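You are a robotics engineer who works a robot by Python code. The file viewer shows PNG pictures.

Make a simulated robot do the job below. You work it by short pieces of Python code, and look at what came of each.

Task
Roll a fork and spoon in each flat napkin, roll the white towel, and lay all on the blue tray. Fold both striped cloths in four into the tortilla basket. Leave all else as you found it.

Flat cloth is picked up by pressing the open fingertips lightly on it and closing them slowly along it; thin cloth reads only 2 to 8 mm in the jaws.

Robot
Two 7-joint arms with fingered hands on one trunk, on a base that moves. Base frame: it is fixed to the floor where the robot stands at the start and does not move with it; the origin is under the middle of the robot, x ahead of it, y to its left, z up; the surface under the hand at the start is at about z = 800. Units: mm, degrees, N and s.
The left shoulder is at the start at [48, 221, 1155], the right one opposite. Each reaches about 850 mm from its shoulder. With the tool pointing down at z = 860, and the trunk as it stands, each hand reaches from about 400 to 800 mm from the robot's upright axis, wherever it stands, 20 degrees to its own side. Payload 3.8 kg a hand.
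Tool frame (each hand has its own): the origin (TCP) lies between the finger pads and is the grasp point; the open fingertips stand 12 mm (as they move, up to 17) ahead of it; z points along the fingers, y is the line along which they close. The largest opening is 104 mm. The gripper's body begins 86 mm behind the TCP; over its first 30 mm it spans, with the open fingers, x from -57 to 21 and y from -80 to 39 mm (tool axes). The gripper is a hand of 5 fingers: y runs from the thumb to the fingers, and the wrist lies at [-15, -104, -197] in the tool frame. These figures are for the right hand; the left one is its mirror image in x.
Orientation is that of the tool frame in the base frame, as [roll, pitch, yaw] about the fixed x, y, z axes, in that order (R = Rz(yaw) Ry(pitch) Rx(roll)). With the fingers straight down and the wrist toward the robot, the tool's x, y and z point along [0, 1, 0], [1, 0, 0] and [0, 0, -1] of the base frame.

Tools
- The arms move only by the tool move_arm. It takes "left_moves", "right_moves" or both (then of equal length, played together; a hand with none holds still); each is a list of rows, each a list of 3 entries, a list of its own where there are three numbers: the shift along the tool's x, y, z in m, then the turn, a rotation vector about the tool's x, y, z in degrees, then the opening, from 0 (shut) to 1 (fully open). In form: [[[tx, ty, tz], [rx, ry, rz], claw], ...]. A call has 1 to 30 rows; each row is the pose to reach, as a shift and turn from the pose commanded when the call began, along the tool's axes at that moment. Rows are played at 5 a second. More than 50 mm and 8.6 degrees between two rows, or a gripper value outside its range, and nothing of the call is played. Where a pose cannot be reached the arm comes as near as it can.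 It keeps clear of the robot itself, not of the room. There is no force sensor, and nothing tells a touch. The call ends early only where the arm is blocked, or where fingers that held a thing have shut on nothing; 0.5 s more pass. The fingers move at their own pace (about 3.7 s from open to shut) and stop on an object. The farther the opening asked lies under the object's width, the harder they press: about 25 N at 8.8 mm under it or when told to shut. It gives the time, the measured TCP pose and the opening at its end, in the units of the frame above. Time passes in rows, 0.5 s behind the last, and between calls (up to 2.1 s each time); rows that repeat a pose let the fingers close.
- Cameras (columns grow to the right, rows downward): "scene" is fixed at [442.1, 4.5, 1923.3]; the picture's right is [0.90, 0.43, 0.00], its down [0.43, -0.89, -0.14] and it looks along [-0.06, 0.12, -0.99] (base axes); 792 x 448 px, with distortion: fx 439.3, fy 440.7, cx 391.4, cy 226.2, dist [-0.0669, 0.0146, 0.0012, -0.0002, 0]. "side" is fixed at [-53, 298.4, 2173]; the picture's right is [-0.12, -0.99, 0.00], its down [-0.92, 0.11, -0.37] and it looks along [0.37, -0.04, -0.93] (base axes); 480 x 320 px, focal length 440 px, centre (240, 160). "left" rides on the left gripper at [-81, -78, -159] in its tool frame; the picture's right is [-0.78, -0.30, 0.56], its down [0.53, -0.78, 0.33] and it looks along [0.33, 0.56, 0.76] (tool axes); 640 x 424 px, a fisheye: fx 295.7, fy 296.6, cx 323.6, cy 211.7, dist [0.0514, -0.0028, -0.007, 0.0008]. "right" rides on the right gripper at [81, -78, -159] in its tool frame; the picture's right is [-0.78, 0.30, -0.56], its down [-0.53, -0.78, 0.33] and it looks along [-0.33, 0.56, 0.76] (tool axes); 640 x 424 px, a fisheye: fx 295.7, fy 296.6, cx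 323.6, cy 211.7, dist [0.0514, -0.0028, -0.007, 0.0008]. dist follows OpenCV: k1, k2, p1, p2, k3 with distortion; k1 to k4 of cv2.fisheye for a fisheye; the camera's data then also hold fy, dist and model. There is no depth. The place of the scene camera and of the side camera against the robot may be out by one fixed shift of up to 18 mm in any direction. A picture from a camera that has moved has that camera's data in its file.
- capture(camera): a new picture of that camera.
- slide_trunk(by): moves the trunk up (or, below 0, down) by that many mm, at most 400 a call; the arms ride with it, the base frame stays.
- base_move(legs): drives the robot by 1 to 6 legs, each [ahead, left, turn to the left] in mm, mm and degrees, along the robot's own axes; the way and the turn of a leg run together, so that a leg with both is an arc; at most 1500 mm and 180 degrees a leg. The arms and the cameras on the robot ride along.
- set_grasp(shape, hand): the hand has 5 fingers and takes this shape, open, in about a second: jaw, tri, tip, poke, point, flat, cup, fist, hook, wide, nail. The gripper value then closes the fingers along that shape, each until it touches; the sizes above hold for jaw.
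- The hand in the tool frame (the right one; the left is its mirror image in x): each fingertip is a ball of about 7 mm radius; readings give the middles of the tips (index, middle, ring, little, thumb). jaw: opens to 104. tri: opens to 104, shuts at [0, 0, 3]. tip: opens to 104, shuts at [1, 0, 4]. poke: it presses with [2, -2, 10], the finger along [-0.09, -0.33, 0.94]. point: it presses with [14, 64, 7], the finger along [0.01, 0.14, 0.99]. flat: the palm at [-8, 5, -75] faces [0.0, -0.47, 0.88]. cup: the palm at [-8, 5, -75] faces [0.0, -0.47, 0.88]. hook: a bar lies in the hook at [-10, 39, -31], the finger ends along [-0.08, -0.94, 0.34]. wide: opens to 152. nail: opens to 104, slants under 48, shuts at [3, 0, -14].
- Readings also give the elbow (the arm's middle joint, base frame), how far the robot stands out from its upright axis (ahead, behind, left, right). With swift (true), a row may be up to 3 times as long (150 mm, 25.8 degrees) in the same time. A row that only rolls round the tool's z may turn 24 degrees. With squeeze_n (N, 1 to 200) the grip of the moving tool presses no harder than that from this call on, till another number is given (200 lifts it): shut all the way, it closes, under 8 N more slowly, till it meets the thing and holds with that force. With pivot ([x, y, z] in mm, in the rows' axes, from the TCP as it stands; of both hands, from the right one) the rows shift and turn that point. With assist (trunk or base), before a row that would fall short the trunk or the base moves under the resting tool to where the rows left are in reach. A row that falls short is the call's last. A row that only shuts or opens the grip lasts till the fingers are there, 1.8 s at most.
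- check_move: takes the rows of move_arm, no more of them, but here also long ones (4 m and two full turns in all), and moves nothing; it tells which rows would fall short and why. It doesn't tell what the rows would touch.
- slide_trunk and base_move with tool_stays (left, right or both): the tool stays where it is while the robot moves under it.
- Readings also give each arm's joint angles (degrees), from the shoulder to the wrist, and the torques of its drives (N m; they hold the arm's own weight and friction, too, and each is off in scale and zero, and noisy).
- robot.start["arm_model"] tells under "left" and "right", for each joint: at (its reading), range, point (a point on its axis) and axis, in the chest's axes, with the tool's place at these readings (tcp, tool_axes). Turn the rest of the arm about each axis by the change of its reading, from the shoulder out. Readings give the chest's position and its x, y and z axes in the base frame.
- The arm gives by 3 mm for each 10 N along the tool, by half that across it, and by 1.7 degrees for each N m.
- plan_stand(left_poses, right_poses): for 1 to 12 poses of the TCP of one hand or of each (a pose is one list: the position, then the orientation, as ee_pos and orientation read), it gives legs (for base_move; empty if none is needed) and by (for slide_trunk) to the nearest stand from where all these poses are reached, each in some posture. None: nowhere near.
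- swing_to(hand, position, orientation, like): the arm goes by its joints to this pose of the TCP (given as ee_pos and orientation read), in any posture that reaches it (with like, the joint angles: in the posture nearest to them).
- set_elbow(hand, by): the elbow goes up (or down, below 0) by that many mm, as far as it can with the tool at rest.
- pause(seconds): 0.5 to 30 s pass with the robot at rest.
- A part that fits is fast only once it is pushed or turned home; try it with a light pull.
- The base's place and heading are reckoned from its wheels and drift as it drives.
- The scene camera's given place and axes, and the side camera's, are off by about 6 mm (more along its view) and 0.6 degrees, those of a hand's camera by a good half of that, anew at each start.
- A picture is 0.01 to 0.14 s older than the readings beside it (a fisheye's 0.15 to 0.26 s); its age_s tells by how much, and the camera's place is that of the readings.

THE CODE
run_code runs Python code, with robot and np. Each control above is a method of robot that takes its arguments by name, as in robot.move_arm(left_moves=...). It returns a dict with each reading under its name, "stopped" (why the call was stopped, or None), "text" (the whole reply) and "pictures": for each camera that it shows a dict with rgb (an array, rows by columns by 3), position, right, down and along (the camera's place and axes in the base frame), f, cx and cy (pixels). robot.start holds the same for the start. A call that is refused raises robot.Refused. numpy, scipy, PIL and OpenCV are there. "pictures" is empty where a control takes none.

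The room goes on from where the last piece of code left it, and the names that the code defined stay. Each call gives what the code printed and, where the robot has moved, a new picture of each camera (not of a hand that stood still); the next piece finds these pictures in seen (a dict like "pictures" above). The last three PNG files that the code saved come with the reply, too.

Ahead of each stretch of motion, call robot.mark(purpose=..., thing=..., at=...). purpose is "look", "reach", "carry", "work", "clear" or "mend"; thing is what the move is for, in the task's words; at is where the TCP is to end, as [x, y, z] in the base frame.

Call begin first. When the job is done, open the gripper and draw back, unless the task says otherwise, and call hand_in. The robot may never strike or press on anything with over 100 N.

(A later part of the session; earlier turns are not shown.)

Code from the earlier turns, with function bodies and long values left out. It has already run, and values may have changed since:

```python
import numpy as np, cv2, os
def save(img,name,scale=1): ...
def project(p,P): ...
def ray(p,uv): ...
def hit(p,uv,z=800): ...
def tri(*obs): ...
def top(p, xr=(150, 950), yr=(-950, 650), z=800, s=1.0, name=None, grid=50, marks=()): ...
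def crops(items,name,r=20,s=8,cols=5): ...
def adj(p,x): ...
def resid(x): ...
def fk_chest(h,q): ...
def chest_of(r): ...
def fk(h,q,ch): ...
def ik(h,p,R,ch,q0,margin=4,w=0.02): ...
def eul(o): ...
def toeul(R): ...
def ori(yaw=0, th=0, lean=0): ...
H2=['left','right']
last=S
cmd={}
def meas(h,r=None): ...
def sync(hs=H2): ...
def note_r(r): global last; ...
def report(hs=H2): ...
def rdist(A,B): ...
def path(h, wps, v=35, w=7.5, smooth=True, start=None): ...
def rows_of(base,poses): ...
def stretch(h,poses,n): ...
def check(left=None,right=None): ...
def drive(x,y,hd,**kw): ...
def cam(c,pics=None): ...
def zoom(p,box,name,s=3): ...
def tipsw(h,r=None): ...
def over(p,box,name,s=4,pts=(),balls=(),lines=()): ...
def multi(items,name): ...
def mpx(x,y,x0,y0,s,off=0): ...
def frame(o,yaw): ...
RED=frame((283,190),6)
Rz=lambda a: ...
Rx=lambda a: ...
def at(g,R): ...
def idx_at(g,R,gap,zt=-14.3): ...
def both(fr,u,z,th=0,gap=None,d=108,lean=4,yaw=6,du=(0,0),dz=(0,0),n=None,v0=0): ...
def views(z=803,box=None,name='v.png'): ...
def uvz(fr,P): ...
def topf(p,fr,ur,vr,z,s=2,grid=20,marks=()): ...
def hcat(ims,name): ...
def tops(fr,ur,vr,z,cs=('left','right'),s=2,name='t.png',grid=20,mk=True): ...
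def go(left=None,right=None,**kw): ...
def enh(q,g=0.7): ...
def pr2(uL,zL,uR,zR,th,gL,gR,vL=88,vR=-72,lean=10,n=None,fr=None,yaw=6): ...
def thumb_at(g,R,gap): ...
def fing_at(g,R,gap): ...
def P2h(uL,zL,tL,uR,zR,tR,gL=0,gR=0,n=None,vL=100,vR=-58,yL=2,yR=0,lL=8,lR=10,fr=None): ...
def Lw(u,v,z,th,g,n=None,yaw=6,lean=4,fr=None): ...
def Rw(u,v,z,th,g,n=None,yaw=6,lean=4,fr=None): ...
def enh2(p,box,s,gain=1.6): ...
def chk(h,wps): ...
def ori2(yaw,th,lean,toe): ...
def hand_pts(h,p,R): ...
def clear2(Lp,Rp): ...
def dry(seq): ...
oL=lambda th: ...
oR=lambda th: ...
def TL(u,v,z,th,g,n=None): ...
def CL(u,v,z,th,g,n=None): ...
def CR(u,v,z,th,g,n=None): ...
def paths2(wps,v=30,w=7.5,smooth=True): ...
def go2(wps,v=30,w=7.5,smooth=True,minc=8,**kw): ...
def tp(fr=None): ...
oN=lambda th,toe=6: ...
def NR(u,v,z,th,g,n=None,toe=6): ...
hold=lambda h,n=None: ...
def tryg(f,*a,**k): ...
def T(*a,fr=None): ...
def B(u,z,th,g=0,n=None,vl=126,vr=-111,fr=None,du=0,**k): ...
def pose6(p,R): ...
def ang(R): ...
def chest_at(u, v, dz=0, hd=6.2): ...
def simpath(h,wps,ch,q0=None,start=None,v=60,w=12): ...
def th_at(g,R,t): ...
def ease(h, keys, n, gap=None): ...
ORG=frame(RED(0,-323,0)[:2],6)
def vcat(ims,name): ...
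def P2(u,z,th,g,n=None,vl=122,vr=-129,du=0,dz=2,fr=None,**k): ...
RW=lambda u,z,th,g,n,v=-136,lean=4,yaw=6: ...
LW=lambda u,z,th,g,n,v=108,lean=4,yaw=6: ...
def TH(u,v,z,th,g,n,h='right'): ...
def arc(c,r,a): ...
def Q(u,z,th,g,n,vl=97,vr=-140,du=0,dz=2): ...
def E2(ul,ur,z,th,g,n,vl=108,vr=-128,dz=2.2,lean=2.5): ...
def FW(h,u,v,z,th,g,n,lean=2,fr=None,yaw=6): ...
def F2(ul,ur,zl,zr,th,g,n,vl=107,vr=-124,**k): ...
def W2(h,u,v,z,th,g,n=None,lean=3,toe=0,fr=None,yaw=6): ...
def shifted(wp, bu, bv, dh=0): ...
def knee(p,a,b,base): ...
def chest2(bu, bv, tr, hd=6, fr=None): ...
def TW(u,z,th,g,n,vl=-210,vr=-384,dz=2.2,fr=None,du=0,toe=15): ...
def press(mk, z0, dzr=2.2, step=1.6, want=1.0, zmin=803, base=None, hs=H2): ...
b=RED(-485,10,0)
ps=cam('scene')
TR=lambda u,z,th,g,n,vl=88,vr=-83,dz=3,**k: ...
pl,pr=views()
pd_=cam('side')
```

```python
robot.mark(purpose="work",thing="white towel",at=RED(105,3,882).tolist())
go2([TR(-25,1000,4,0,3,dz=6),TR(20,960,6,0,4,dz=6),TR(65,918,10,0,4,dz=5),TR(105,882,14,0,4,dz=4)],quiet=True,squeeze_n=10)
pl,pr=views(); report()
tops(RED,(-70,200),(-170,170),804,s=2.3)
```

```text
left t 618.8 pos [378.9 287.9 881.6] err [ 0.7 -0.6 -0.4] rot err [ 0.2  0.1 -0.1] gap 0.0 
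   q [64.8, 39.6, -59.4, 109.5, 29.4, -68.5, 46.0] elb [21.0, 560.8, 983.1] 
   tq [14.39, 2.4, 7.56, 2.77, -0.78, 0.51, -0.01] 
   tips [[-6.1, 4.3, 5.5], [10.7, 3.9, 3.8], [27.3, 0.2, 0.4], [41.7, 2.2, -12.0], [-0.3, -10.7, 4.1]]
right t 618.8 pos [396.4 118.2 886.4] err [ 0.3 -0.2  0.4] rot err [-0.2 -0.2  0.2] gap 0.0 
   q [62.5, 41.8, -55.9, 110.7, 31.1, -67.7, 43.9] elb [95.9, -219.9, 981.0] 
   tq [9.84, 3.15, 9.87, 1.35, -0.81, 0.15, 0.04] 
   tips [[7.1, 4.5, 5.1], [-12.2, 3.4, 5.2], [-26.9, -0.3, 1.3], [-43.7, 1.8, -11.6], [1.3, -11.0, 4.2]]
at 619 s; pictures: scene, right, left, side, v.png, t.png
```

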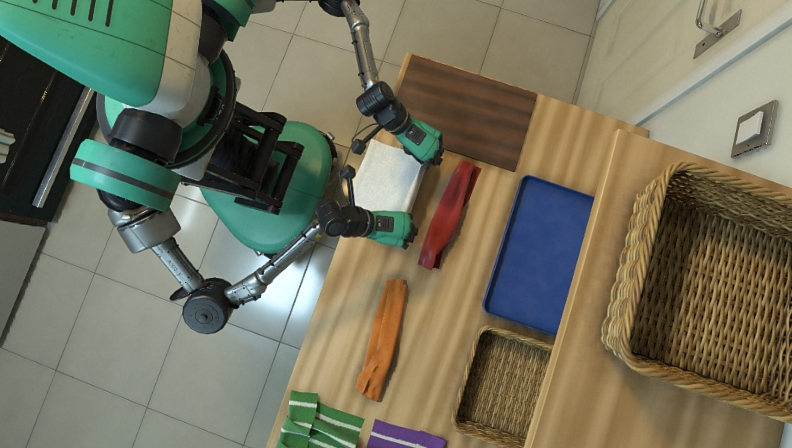

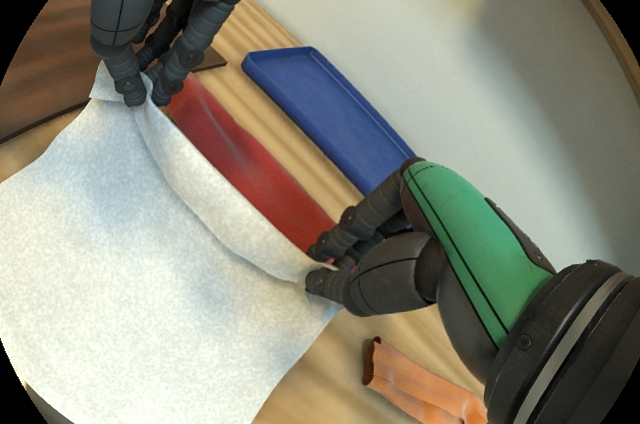

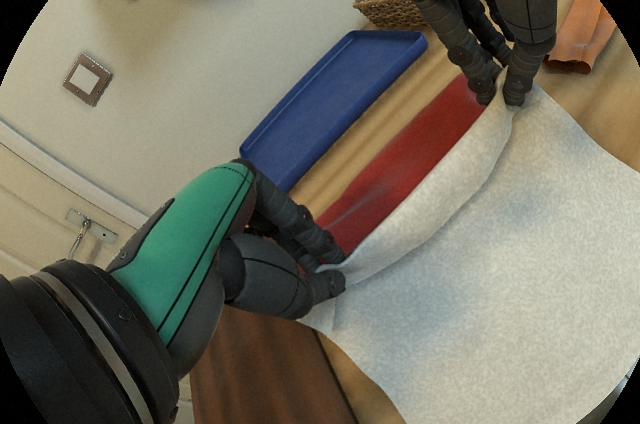

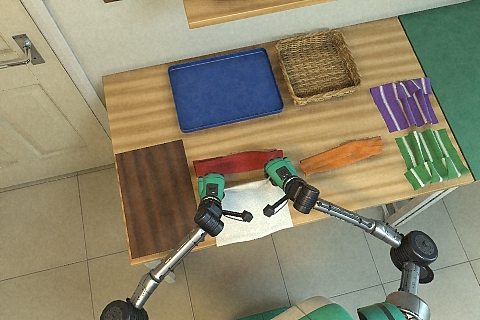

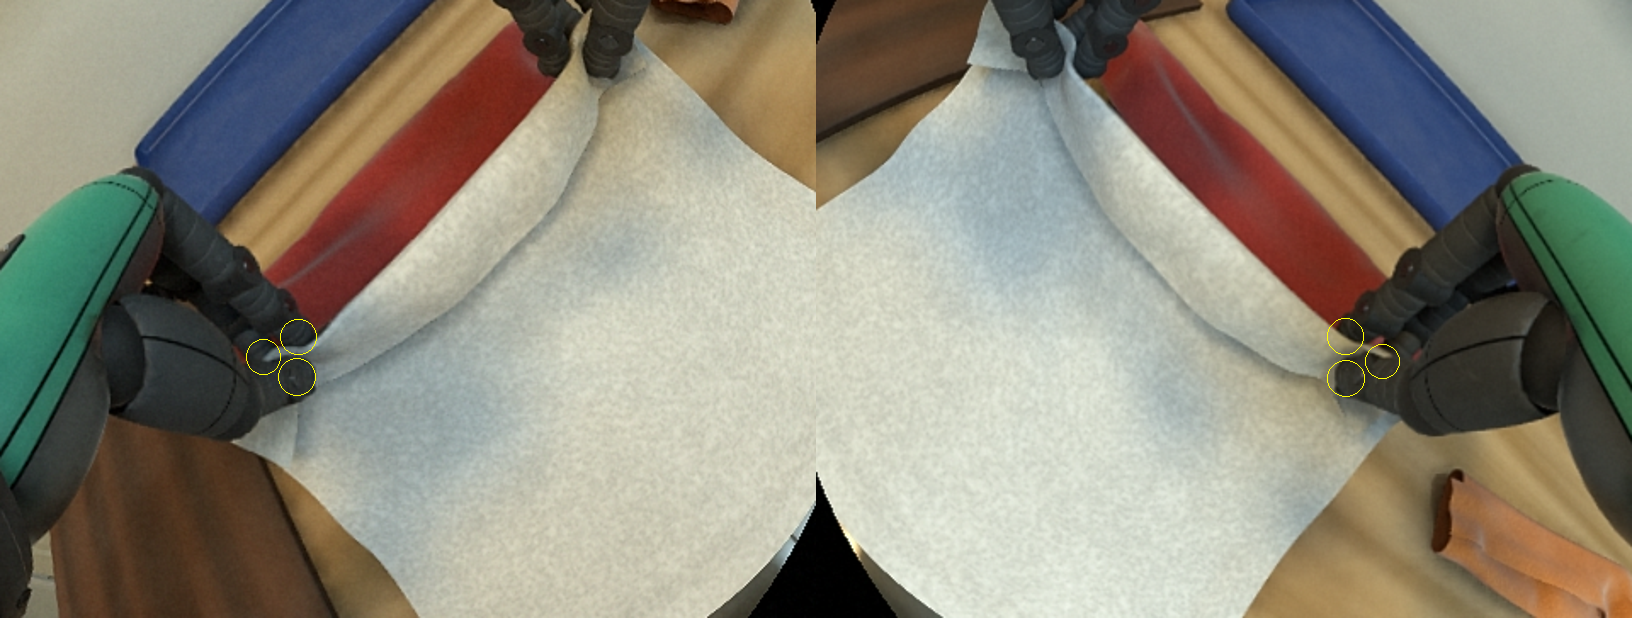

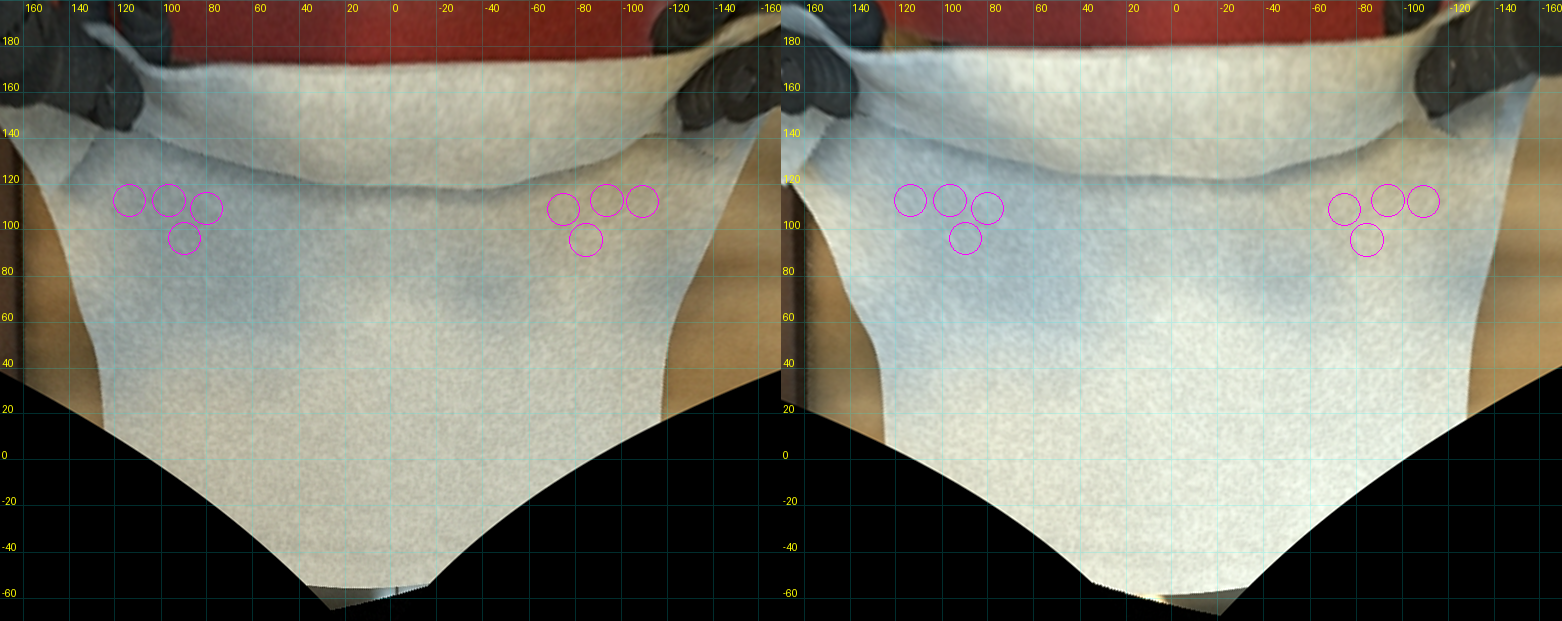

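```python
go2([TR(140,868,26,0,4,dz=3),TR(134,853,38,0,3,dz=3),TR(114,841,45,0,3,dz=3)],quiet=True,squeeze_n=10)
pl,pr=views(); report()
ps=cam('scene'); pd_=cam('side')
hcat([topf(q,RED,(-70,200),(-170,170),806,2.3,20) for q in (pd_,ps)],'t.png')
```

```text
left t 621.1 pos [387.  288.8 841. ] err [-0.2 -0.6  0. ] rot err [-0.3  0.  -0.1] gap 0.0 
   q [43.9, 41.2, -60.8, 111.5, -27.6, -49.0, 69.9] elb [-41.0, 561.1, 921.2] 
   tq [11.98, 2.28, 6.54, 4.03, -0.91, -0.04, 0.0] 
   tips [[-6.3, 5.0, 5.2], [10.5, 4.1, 5.3], [27.3, 0.2, 0.4], [41.7, 2.2, -12.0], [0.0, -9.7, 3.4]]
right t 621.1 pos [404.7 119.  844.6] err [-0.4 -0.4  0.6] rot err [-0.2 -0.   0.1] gap 0.0 
   q [40.2, 42.8, -55.8, 113.0, -26.0, -46.2, 67.4] elb [31.2, -230.9, 918.0] 
   tq [8.28, 3.04, 7.99, 2.27, -0.8, -0.16, -0.03] 
   tips [[7.1, 4.5, 5.1], [-12.1, 3.9, 5.3], [-26.9, -0.3, 1.3], [-43.7, 1.8, -11.6], [1.3, -11.0, 4.2]]
at 621 s; pictures: scene, right, left, side, v.png, t.png
```

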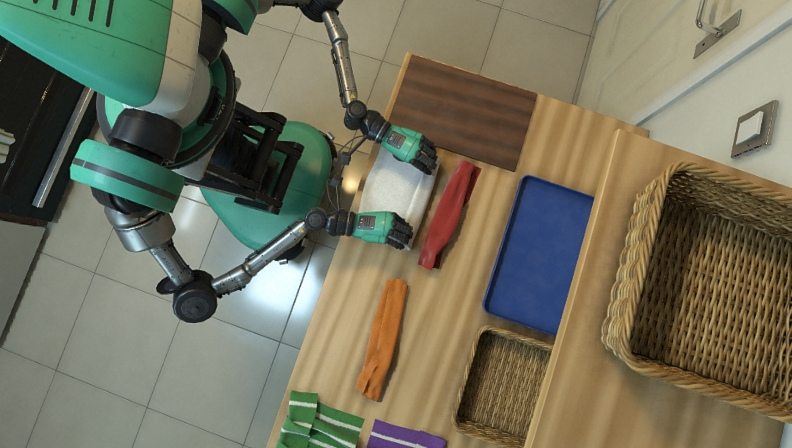

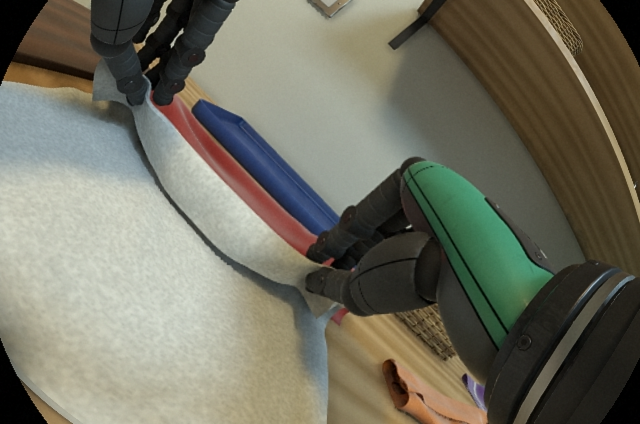

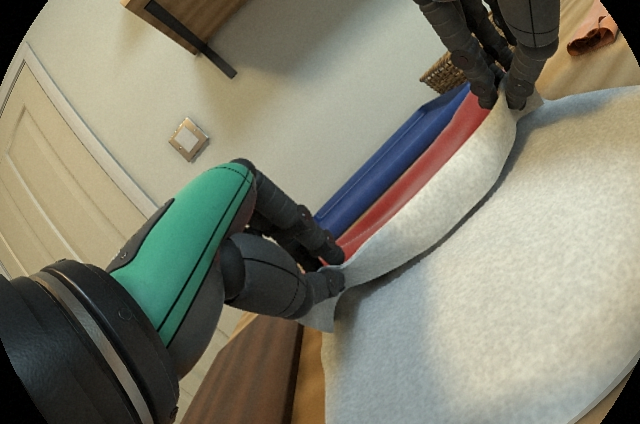

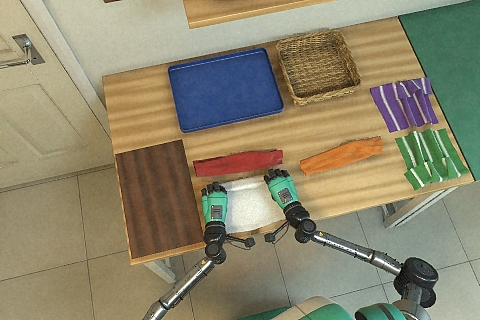

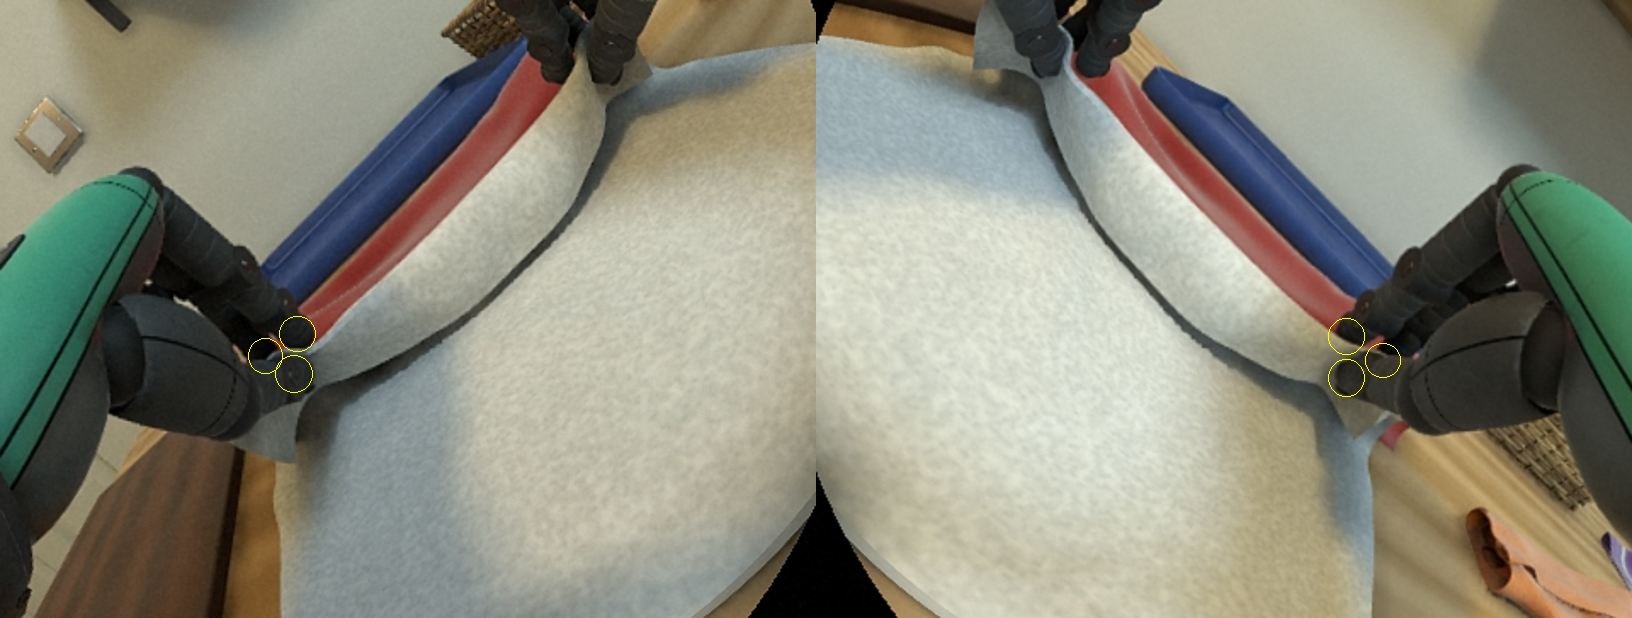

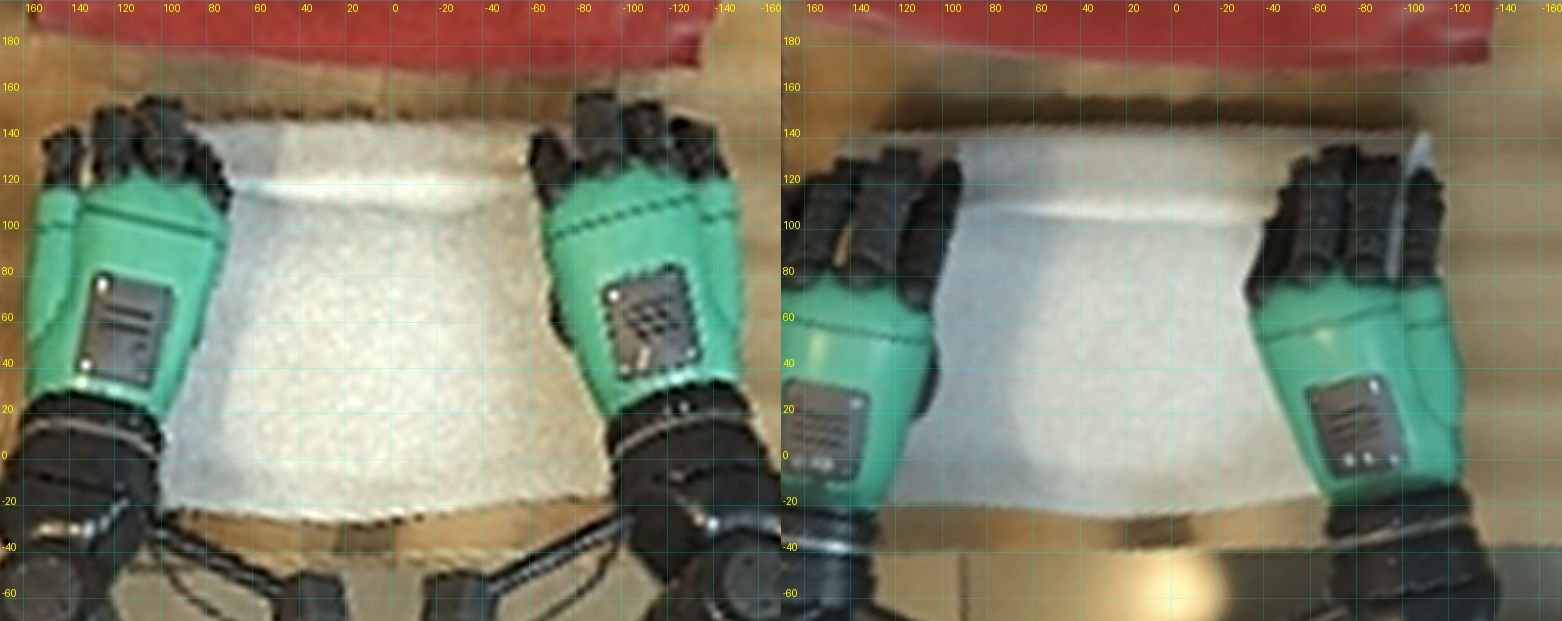

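```python
go2([TR(99,837,46,0,3,dz=3),TR(90,828,46,0,3,dz=3)],quiet=True,squeeze_n=10)
pl,pr=views(); report(); tp(RED)
ps=cam('scene'); pd_=cam('side')
hcat([topf(q,RED,(-70,200),(-170,170),812,2.3,20) for q in (pd_,ps)],'t.png')
```

```text
left t 622.8 pos [363.  286.1 828. ] err [-0.3 -0.8  0. ] rot err [ 0.2  0.2 -0.1] gap 0.0 
   q [40.5, 42.8, -62.1, 114.5, -33.3, -50.6, 73.1] elb [-56.1, 565.9, 917.0] 
   tq [11.18, 2.4, 6.31, 4.19, -0.92, 0.05, 0.0] 
   tips [[-6.3, 5.0, 5.2], [10.5, 4.1, 5.3], [27.3, 0.2, 0.4], [41.7, 2.2, -12.0], [0.0, -9.7, 3.4]]
right t 622.8 pos [381.1 116.2 831.1] err [-0.1 -0.7  0.1] rot err [0.1 0.2 0.1] gap 0.0 
   q [35.0, 44.0, -55.3, 115.8, -32.3, -46.6, 70.8] elb [11.9, -238.0, 911.2] 
   tq [7.34, 3.99, 7.77, 2.8, -0.8, -0.19, -0.02] 
   tips [[7.1, 4.5, 5.1], [-12.1, 3.9, 5.3], [-26.9, -0.3, 1.3], [-43.7, 1.8, -11.6], [1.3, -11.0, 4.2]]
left [[95.4, 79.7, 826.7], [98.3, 96.1, 828.9], [95.5, 113.5, 832.5], [85.5, 89.7, 818.9]]
right [[95.0, -75.4, 829.5], [98.8, -94.1, 831.9], [96.3, -109.6, 834.1], [85.1, -85.1, 820.3]]
at 623 s; pictures: scene, right, left, side, v.png, t.png
```

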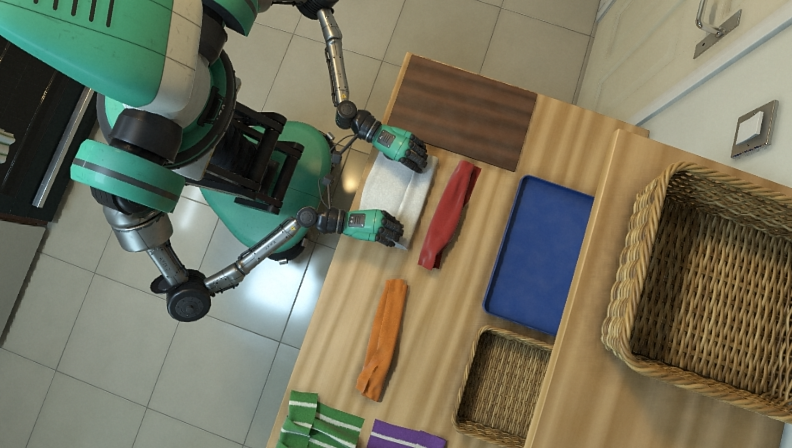

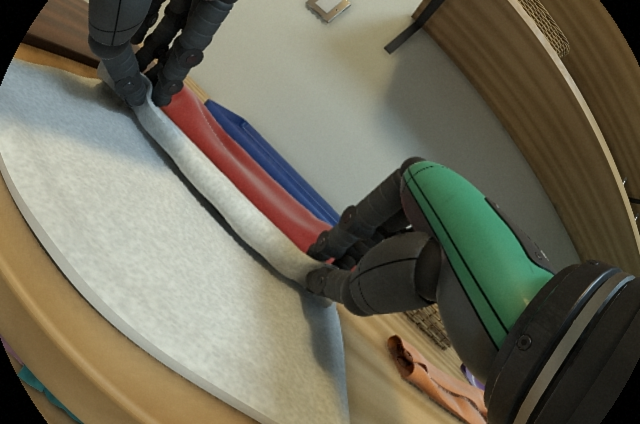

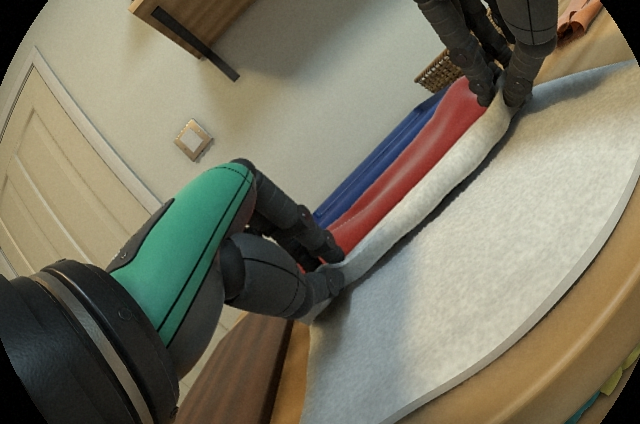

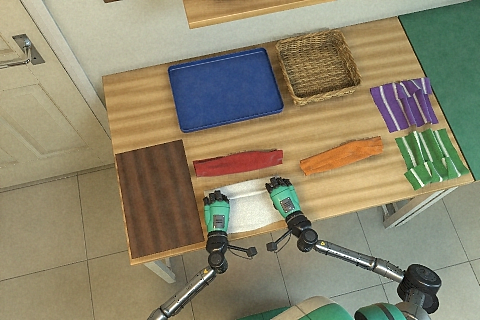

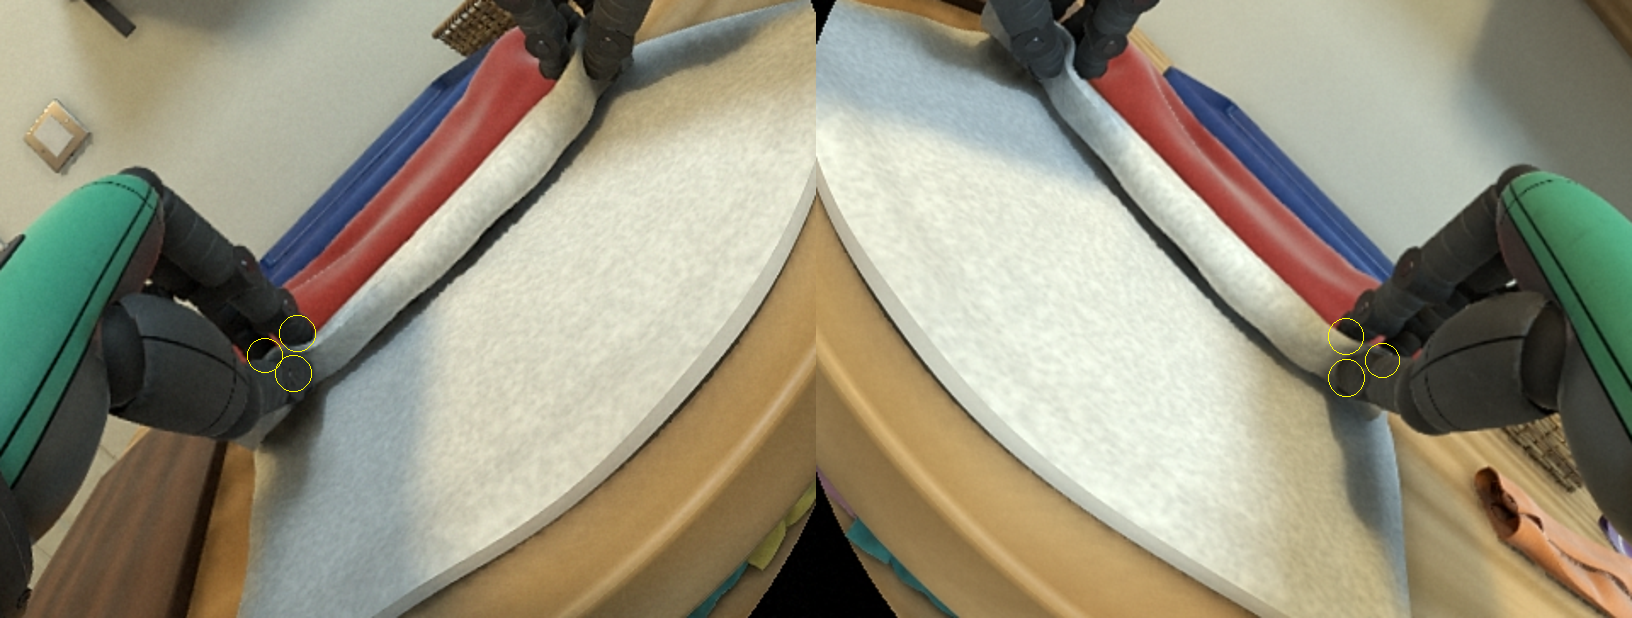

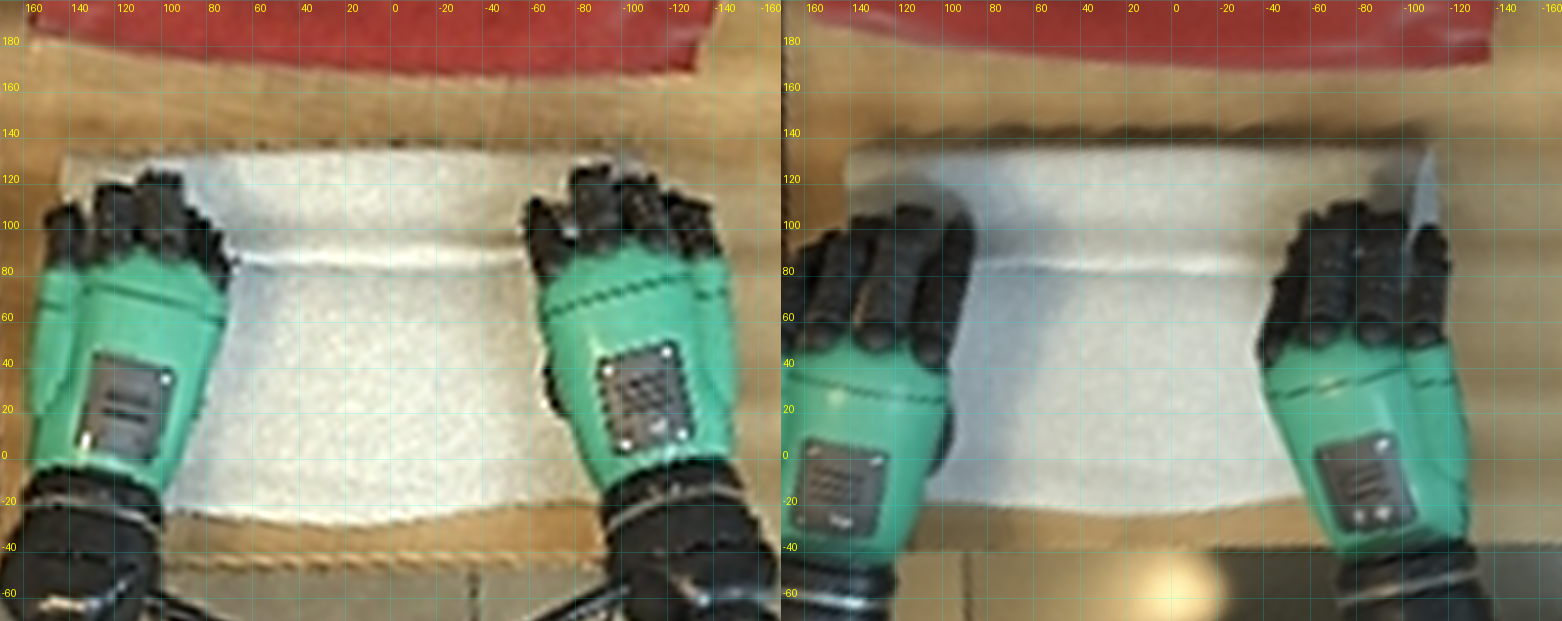

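```python
def FT(ul,z,th,g,n,vl=88,vr=-83,dz=3,toe=15,fr=RED,ur=None):
    out=[]
    for h,u,v,zz,ln in (('left',ul,vl,z,1.5),('right',ul if ur is None else ur,vr,z+dz,2.5)):
        s=1 if h=='left' else -1; R=ori2(6,th,s*ln,-s*toe); out.append((fing_at(fr(u,v,zz),R,g),R,g,n))
    return out
go2([TR(96,824,38,0,3,dz=3),FT(103,824,30,12,2,vl=86,vr=-81),FT(102,824,22,24,3,vl=86,vr=-81)],quiet=True,squeeze_n=8)
robot.mark(purpose="reach",thing="white towel",at=RED(17,4,828).tolist())
go2([FT(99,842,16,32,2,vl=88,vr=-83),TR(45,850,6,46,3,vl=100,vr=-93,toe=9),TR(17,832,2,46,3,vl=106,vr=-99,toe=6)],quiet=True,squeeze_n=4)
pl,pr=views(); report(); tp(RED)
tops(RED,(-70,200),(-170,170),805,s=2.3)
```

```text
left t 627.0 pos [288.5 296.7 832.3] err [-0.3 -0.5  0.3] rot err [-0.2 -0.1 -0. ] gap 42.9 
   q [55.7, 44.5, -57.7, 121.4, 30.4, -80.8, 57.8] elb [-14.1, 578.0, 962.9] 
   tq [11.8, 2.02, 6.92, 3.13, -0.61, 0.28, 0.01] 
   tips [[-6.2, 29.7, 3.9], [10.4, 30.3, 3.1], [28.4, 30.4, 0.5], [42.9, 32.3, -12.1], [0.4, -30.6, 3.9]]
right t 627.0 pos [310.2  92.  835. ] err [-0.1 -1.3 -0. ] rot err [ 0.1 -0.2  0.1] gap 43.3 
   q [53.3, 46.8, -54.5, 122.6, 31.5, -79.5, 56.4] elb [64.0, -244.0, 963.1] 
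   tq [8.63, 2.93, 8.77, 1.32, -0.65, 0.1, -0.04] 
   tips [[6.0, 30.3, 3.8], [-11.2, 30.7, 4.4], [-26.9, 29.8, -0.6], [-42.5, 31.9, -11.5], [-0.9, -30.1, 3.1]]
left [[45.6, 96.1, 829.7], [47.9, 112.6, 830.0], [49.9, 130.6, 832.2], [-13.6, 109.0, 827.3]]
right [[46.4, -91.0, 832.6], [48.7, -108.0, 831.3], [49.3, -123.9, 835.7], [-12.9, -104.3, 830.7]]
at 627 s; pictures: scene, right, left, side, v.png, t.png
```

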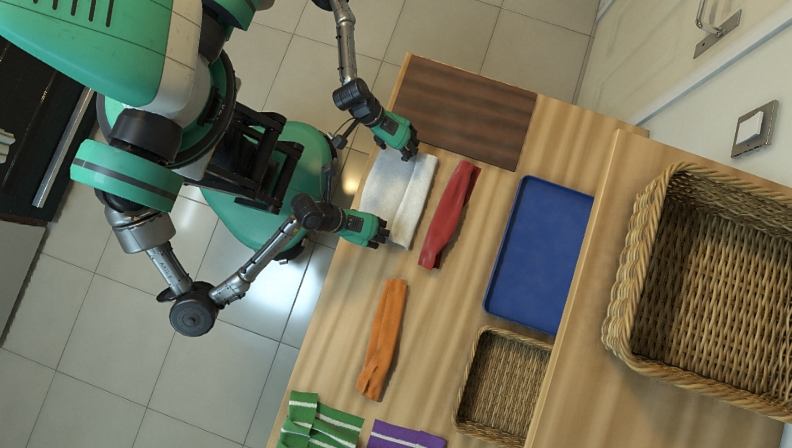

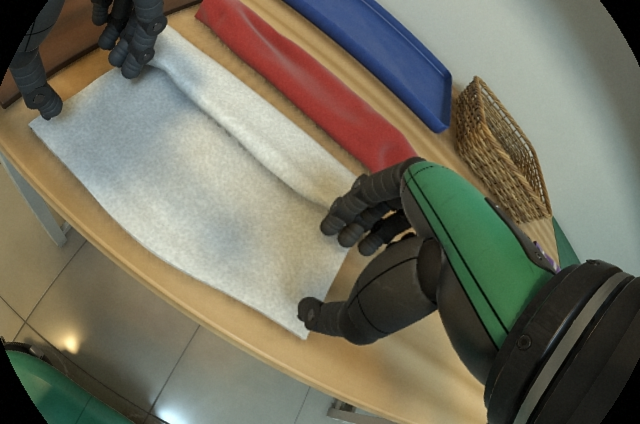

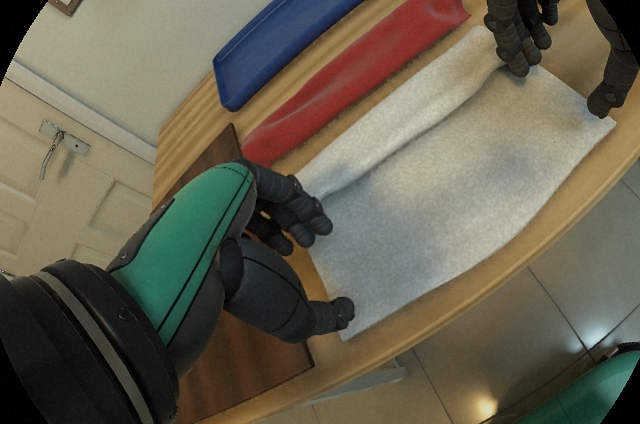

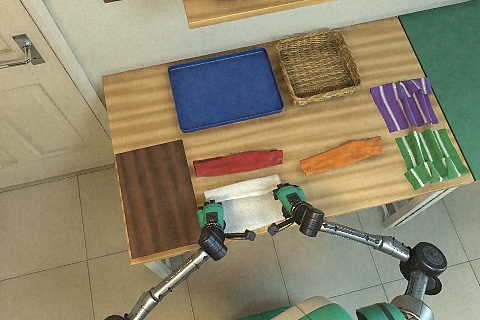

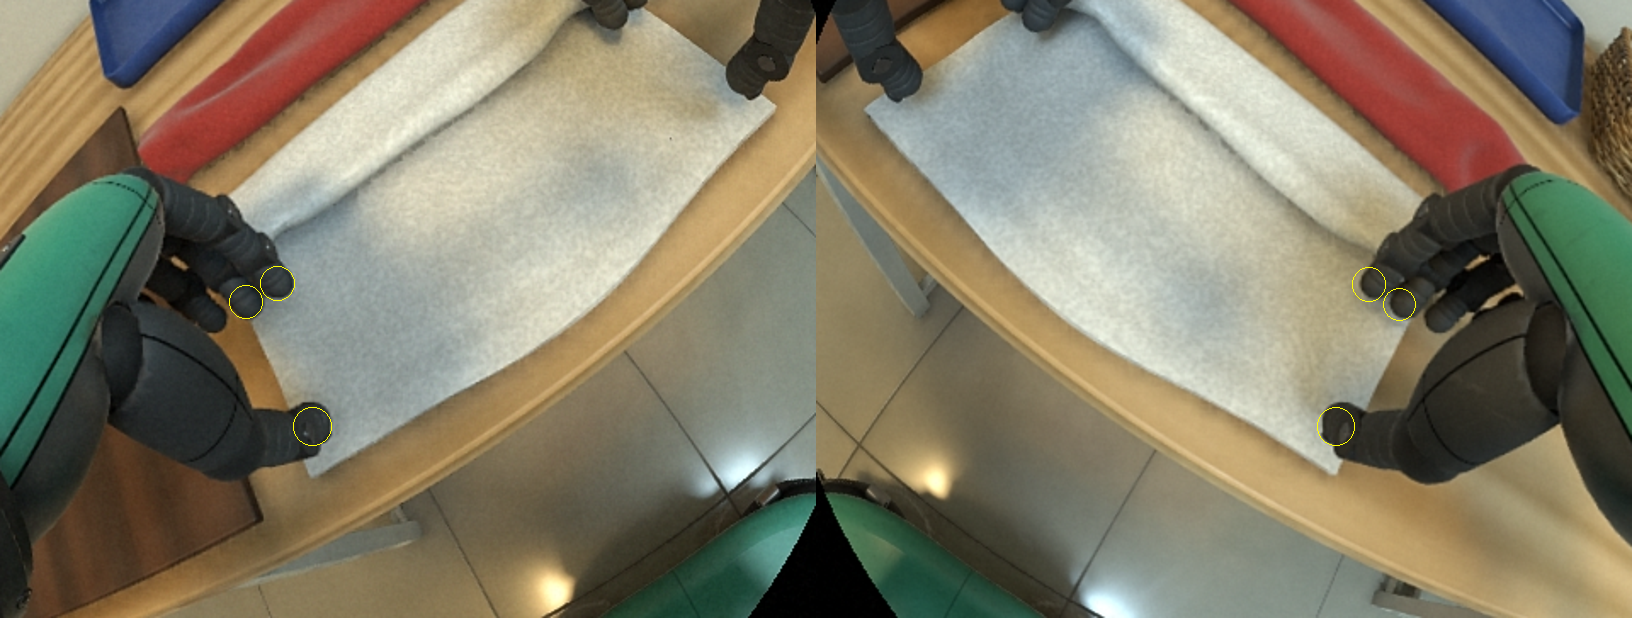

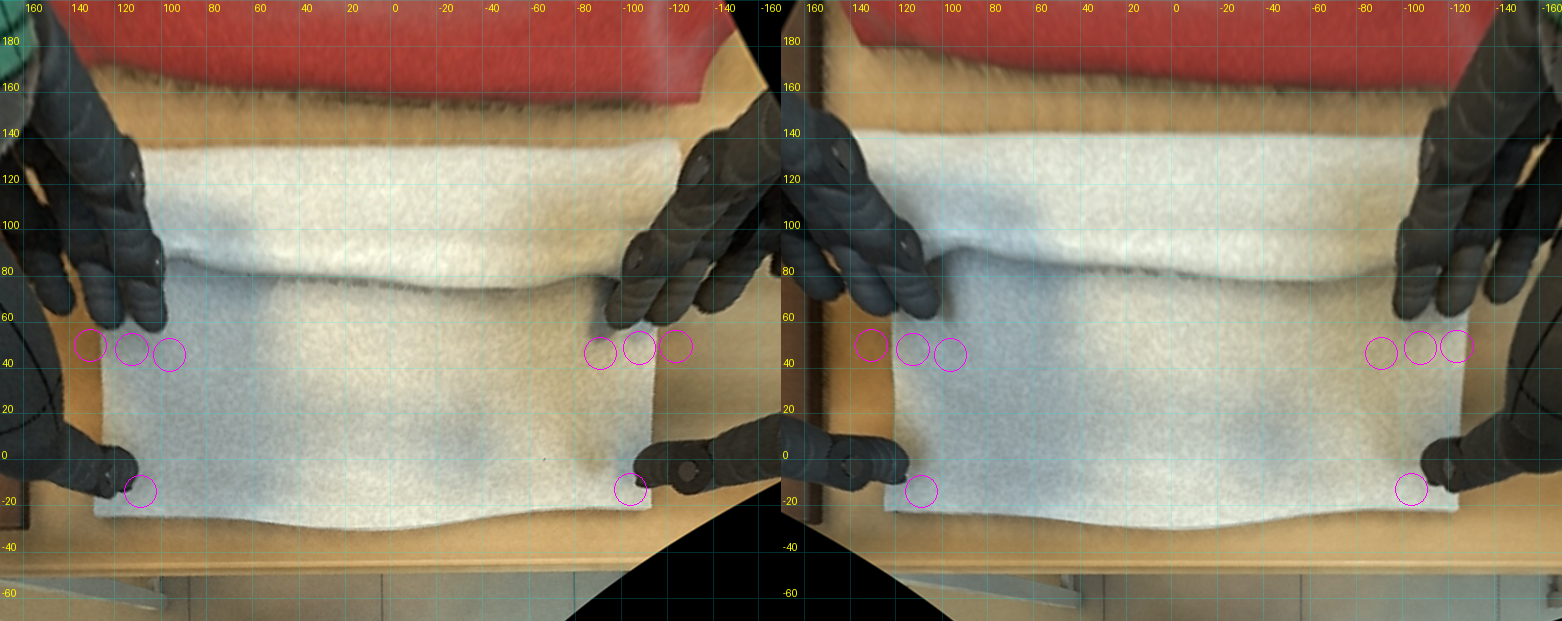

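```python
TT=lambda u,zl,zr,th,g,n,vl=101,vr=-97,toe=7,ur=None: [TR(u,zl,th,g,n,vl=vl,toe=toe)[0],TR(u if ur is None else ur,zr,th,g,n,vr=vr,dz=0,toe=toe)[1]]
print(clear2(*TT(5,812,815,2,35,1)))
go2([TT(4.5,820,823,2,35,3,ur=6)],quiet=True,squeeze_n=4)
zl,zr=press(lambda zl,zr,n:TT(4.5,zl,zr,1.6,35,n,ur=6),811,dzr=2.5,step=1.8,want=1.1)
report(); tp(RED)
pl,pr=views()
```

```text
12.293246100403671
811 813.5 {'left': np.float64(1.1), 'right': np.float64(0.7)} [11.0, 7.43]
811 812.7 {'left': np.float64(1.1), 'right': np.float64(1.4)} [10.56, 6.83]
left t 629.9 pos [277.2 290.1 812.1] err [ 0.3 -0.8  1.1] rot err [ 0.2 -0.1  0. ] gap 35.7 
   q [53.4, 44.5, -59.3, 122.0, 27.7, -79.5, 58.3] elb [-20.1, 577.1, 956.2] 
   tq [10.56, 2.48, 5.36, 2.72, -0.43, 0.12, -0.06] 
   tips [[-5.4, 24.8, 3.9], [11.2, 24.6, 3.9], [27.6, 25.5, -0.3], [42.7, 28.0, -12.2], [-0.3, -24.5, 3.0]]
right t 629.9 pos [299.8  93.5 814.3] err [ 0.7 -0.7  1.6] rot err [-0.2 -0.2  0.2] gap 35.0 
   q [50.8, 47.3, -55.8, 122.9, 29.5, -77.5, 56.5] elb [55.9, -246.2, 957.2] 
   tq [6.83, 3.33, 7.11, 1.18, -0.5, -0.07, -0.03] 
   tips [[6.2, 24.5, 3.3], [-11.0, 24.2, 4.6], [-26.7, 24.7, -0.2], [-41.8, 27.7, -12.4], [0.3, -25.1, 3.4]]
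left [[28.7, 91.7, 809.0], [30.6, 108.2, 808.7], [33.4, 124.5, 812.6], [-19.6, 102.8, 808.4]]
right [[30.2, -88.4, 812.0], [32.1, -105.4, 810.0], [34.5, -121.1, 814.3], [-18.2, -100.5, 810.2]]
at 630 s; pictures: scene, right, left, side, v.png
```

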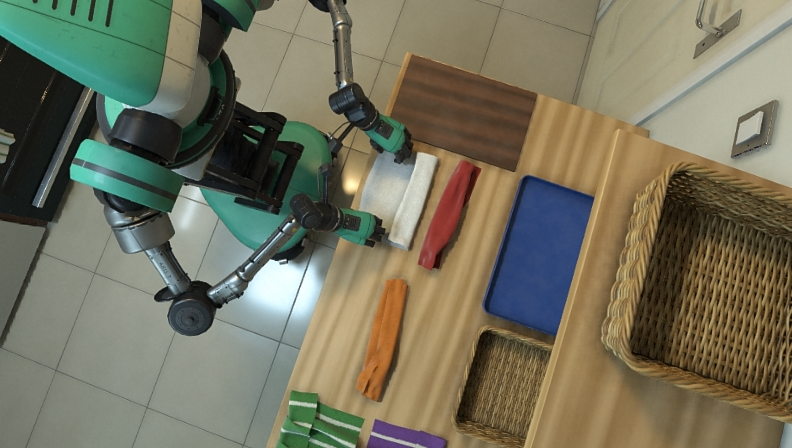

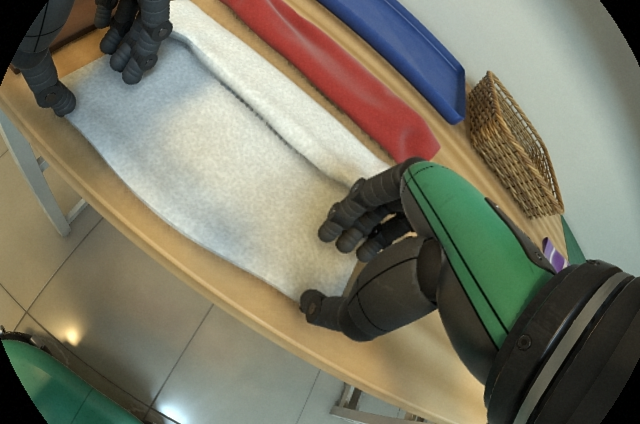

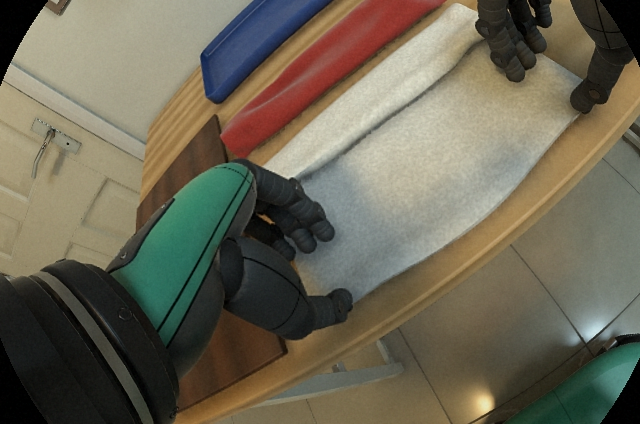

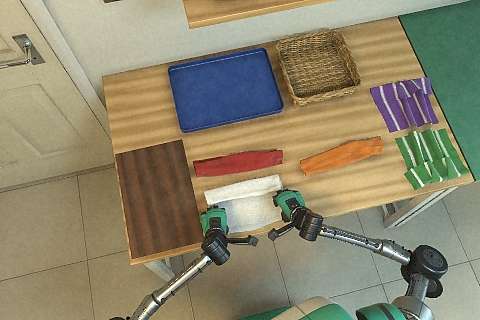

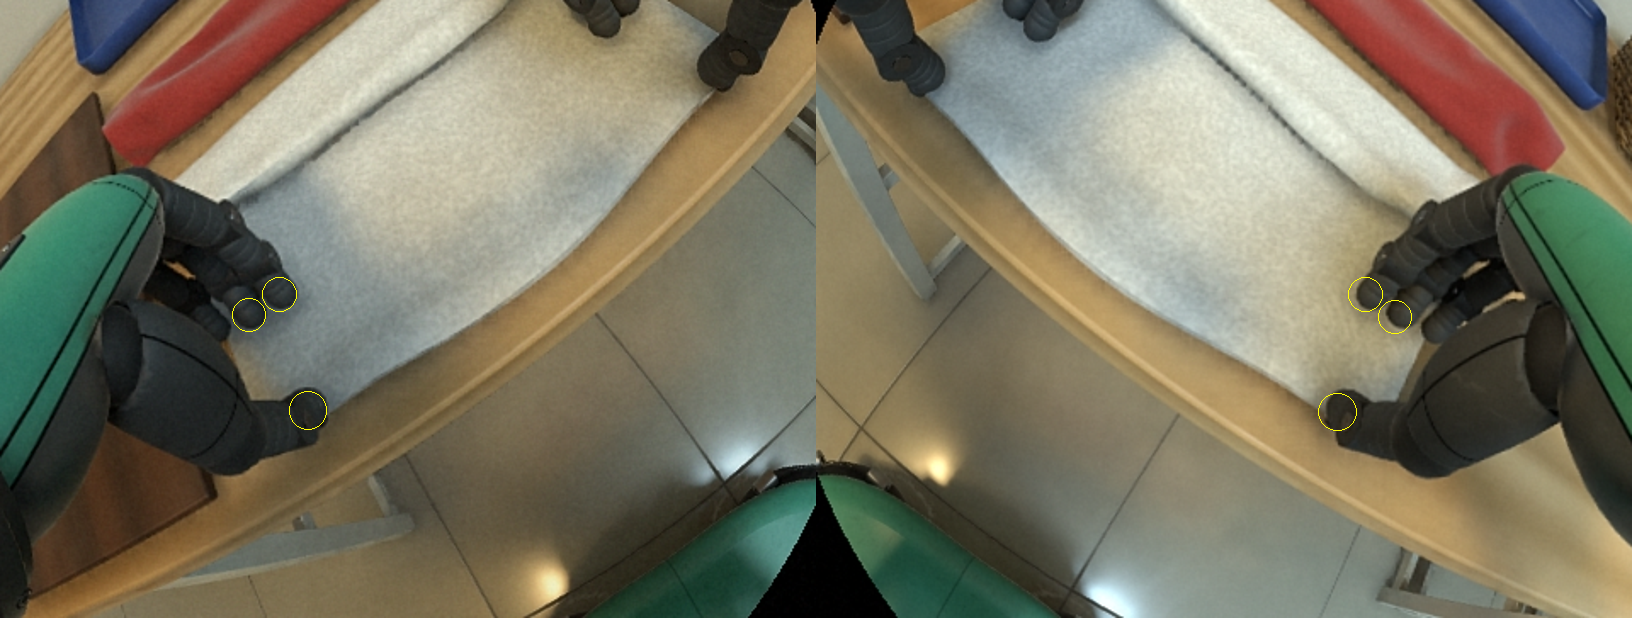

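```python
robot.mark(purpose="work",thing="white towel",at=RED(110,2,842).tolist())
go2([TT(4.5,810.8,812.7,1.8,0,1,ur=6),TT(4.5,810.8,812.7,1.8,0,5,ur=6)],quiet=True,squeeze_n=4)
tp(RED)
go2([TT(4.5,811,813,1.8,0,2,ur=6),TT(5,815,817,1.8,0,2,ur=6),TT(12,838,840,0,0,3,ur=13)],quiet=True,squeeze_n=9)
tp(RED)
pl,pr=views(); tops(RED,(-70,200),(-170,170),808,s=2.3)
```

```text
left [[9.2, 93.5, 809.0], [11.4, 110.8, 808.7], [7.3, 127.9, 812.8], [-6.4, 101.6, 808.4]]
right [[9.2, -91.4, 810.6], [12.7, -107.4, 809.4], [8.1, -125.3, 814.1], [-6.4, -97.7, 810.4]]
left [[17.5, 92.3, 832.8], [18.4, 111.1, 833.0], [14.5, 128.2, 837.3], [1.5, 100.9, 832.9]]
right [[15.8, -89.6, 836.3], [17.4, -107.3, 835.8], [14.1, -125.3, 839.4], [1.7, -96.9, 836.4]]
at 634 s; pictures: scene, right, left, side, v.png, t.png
```

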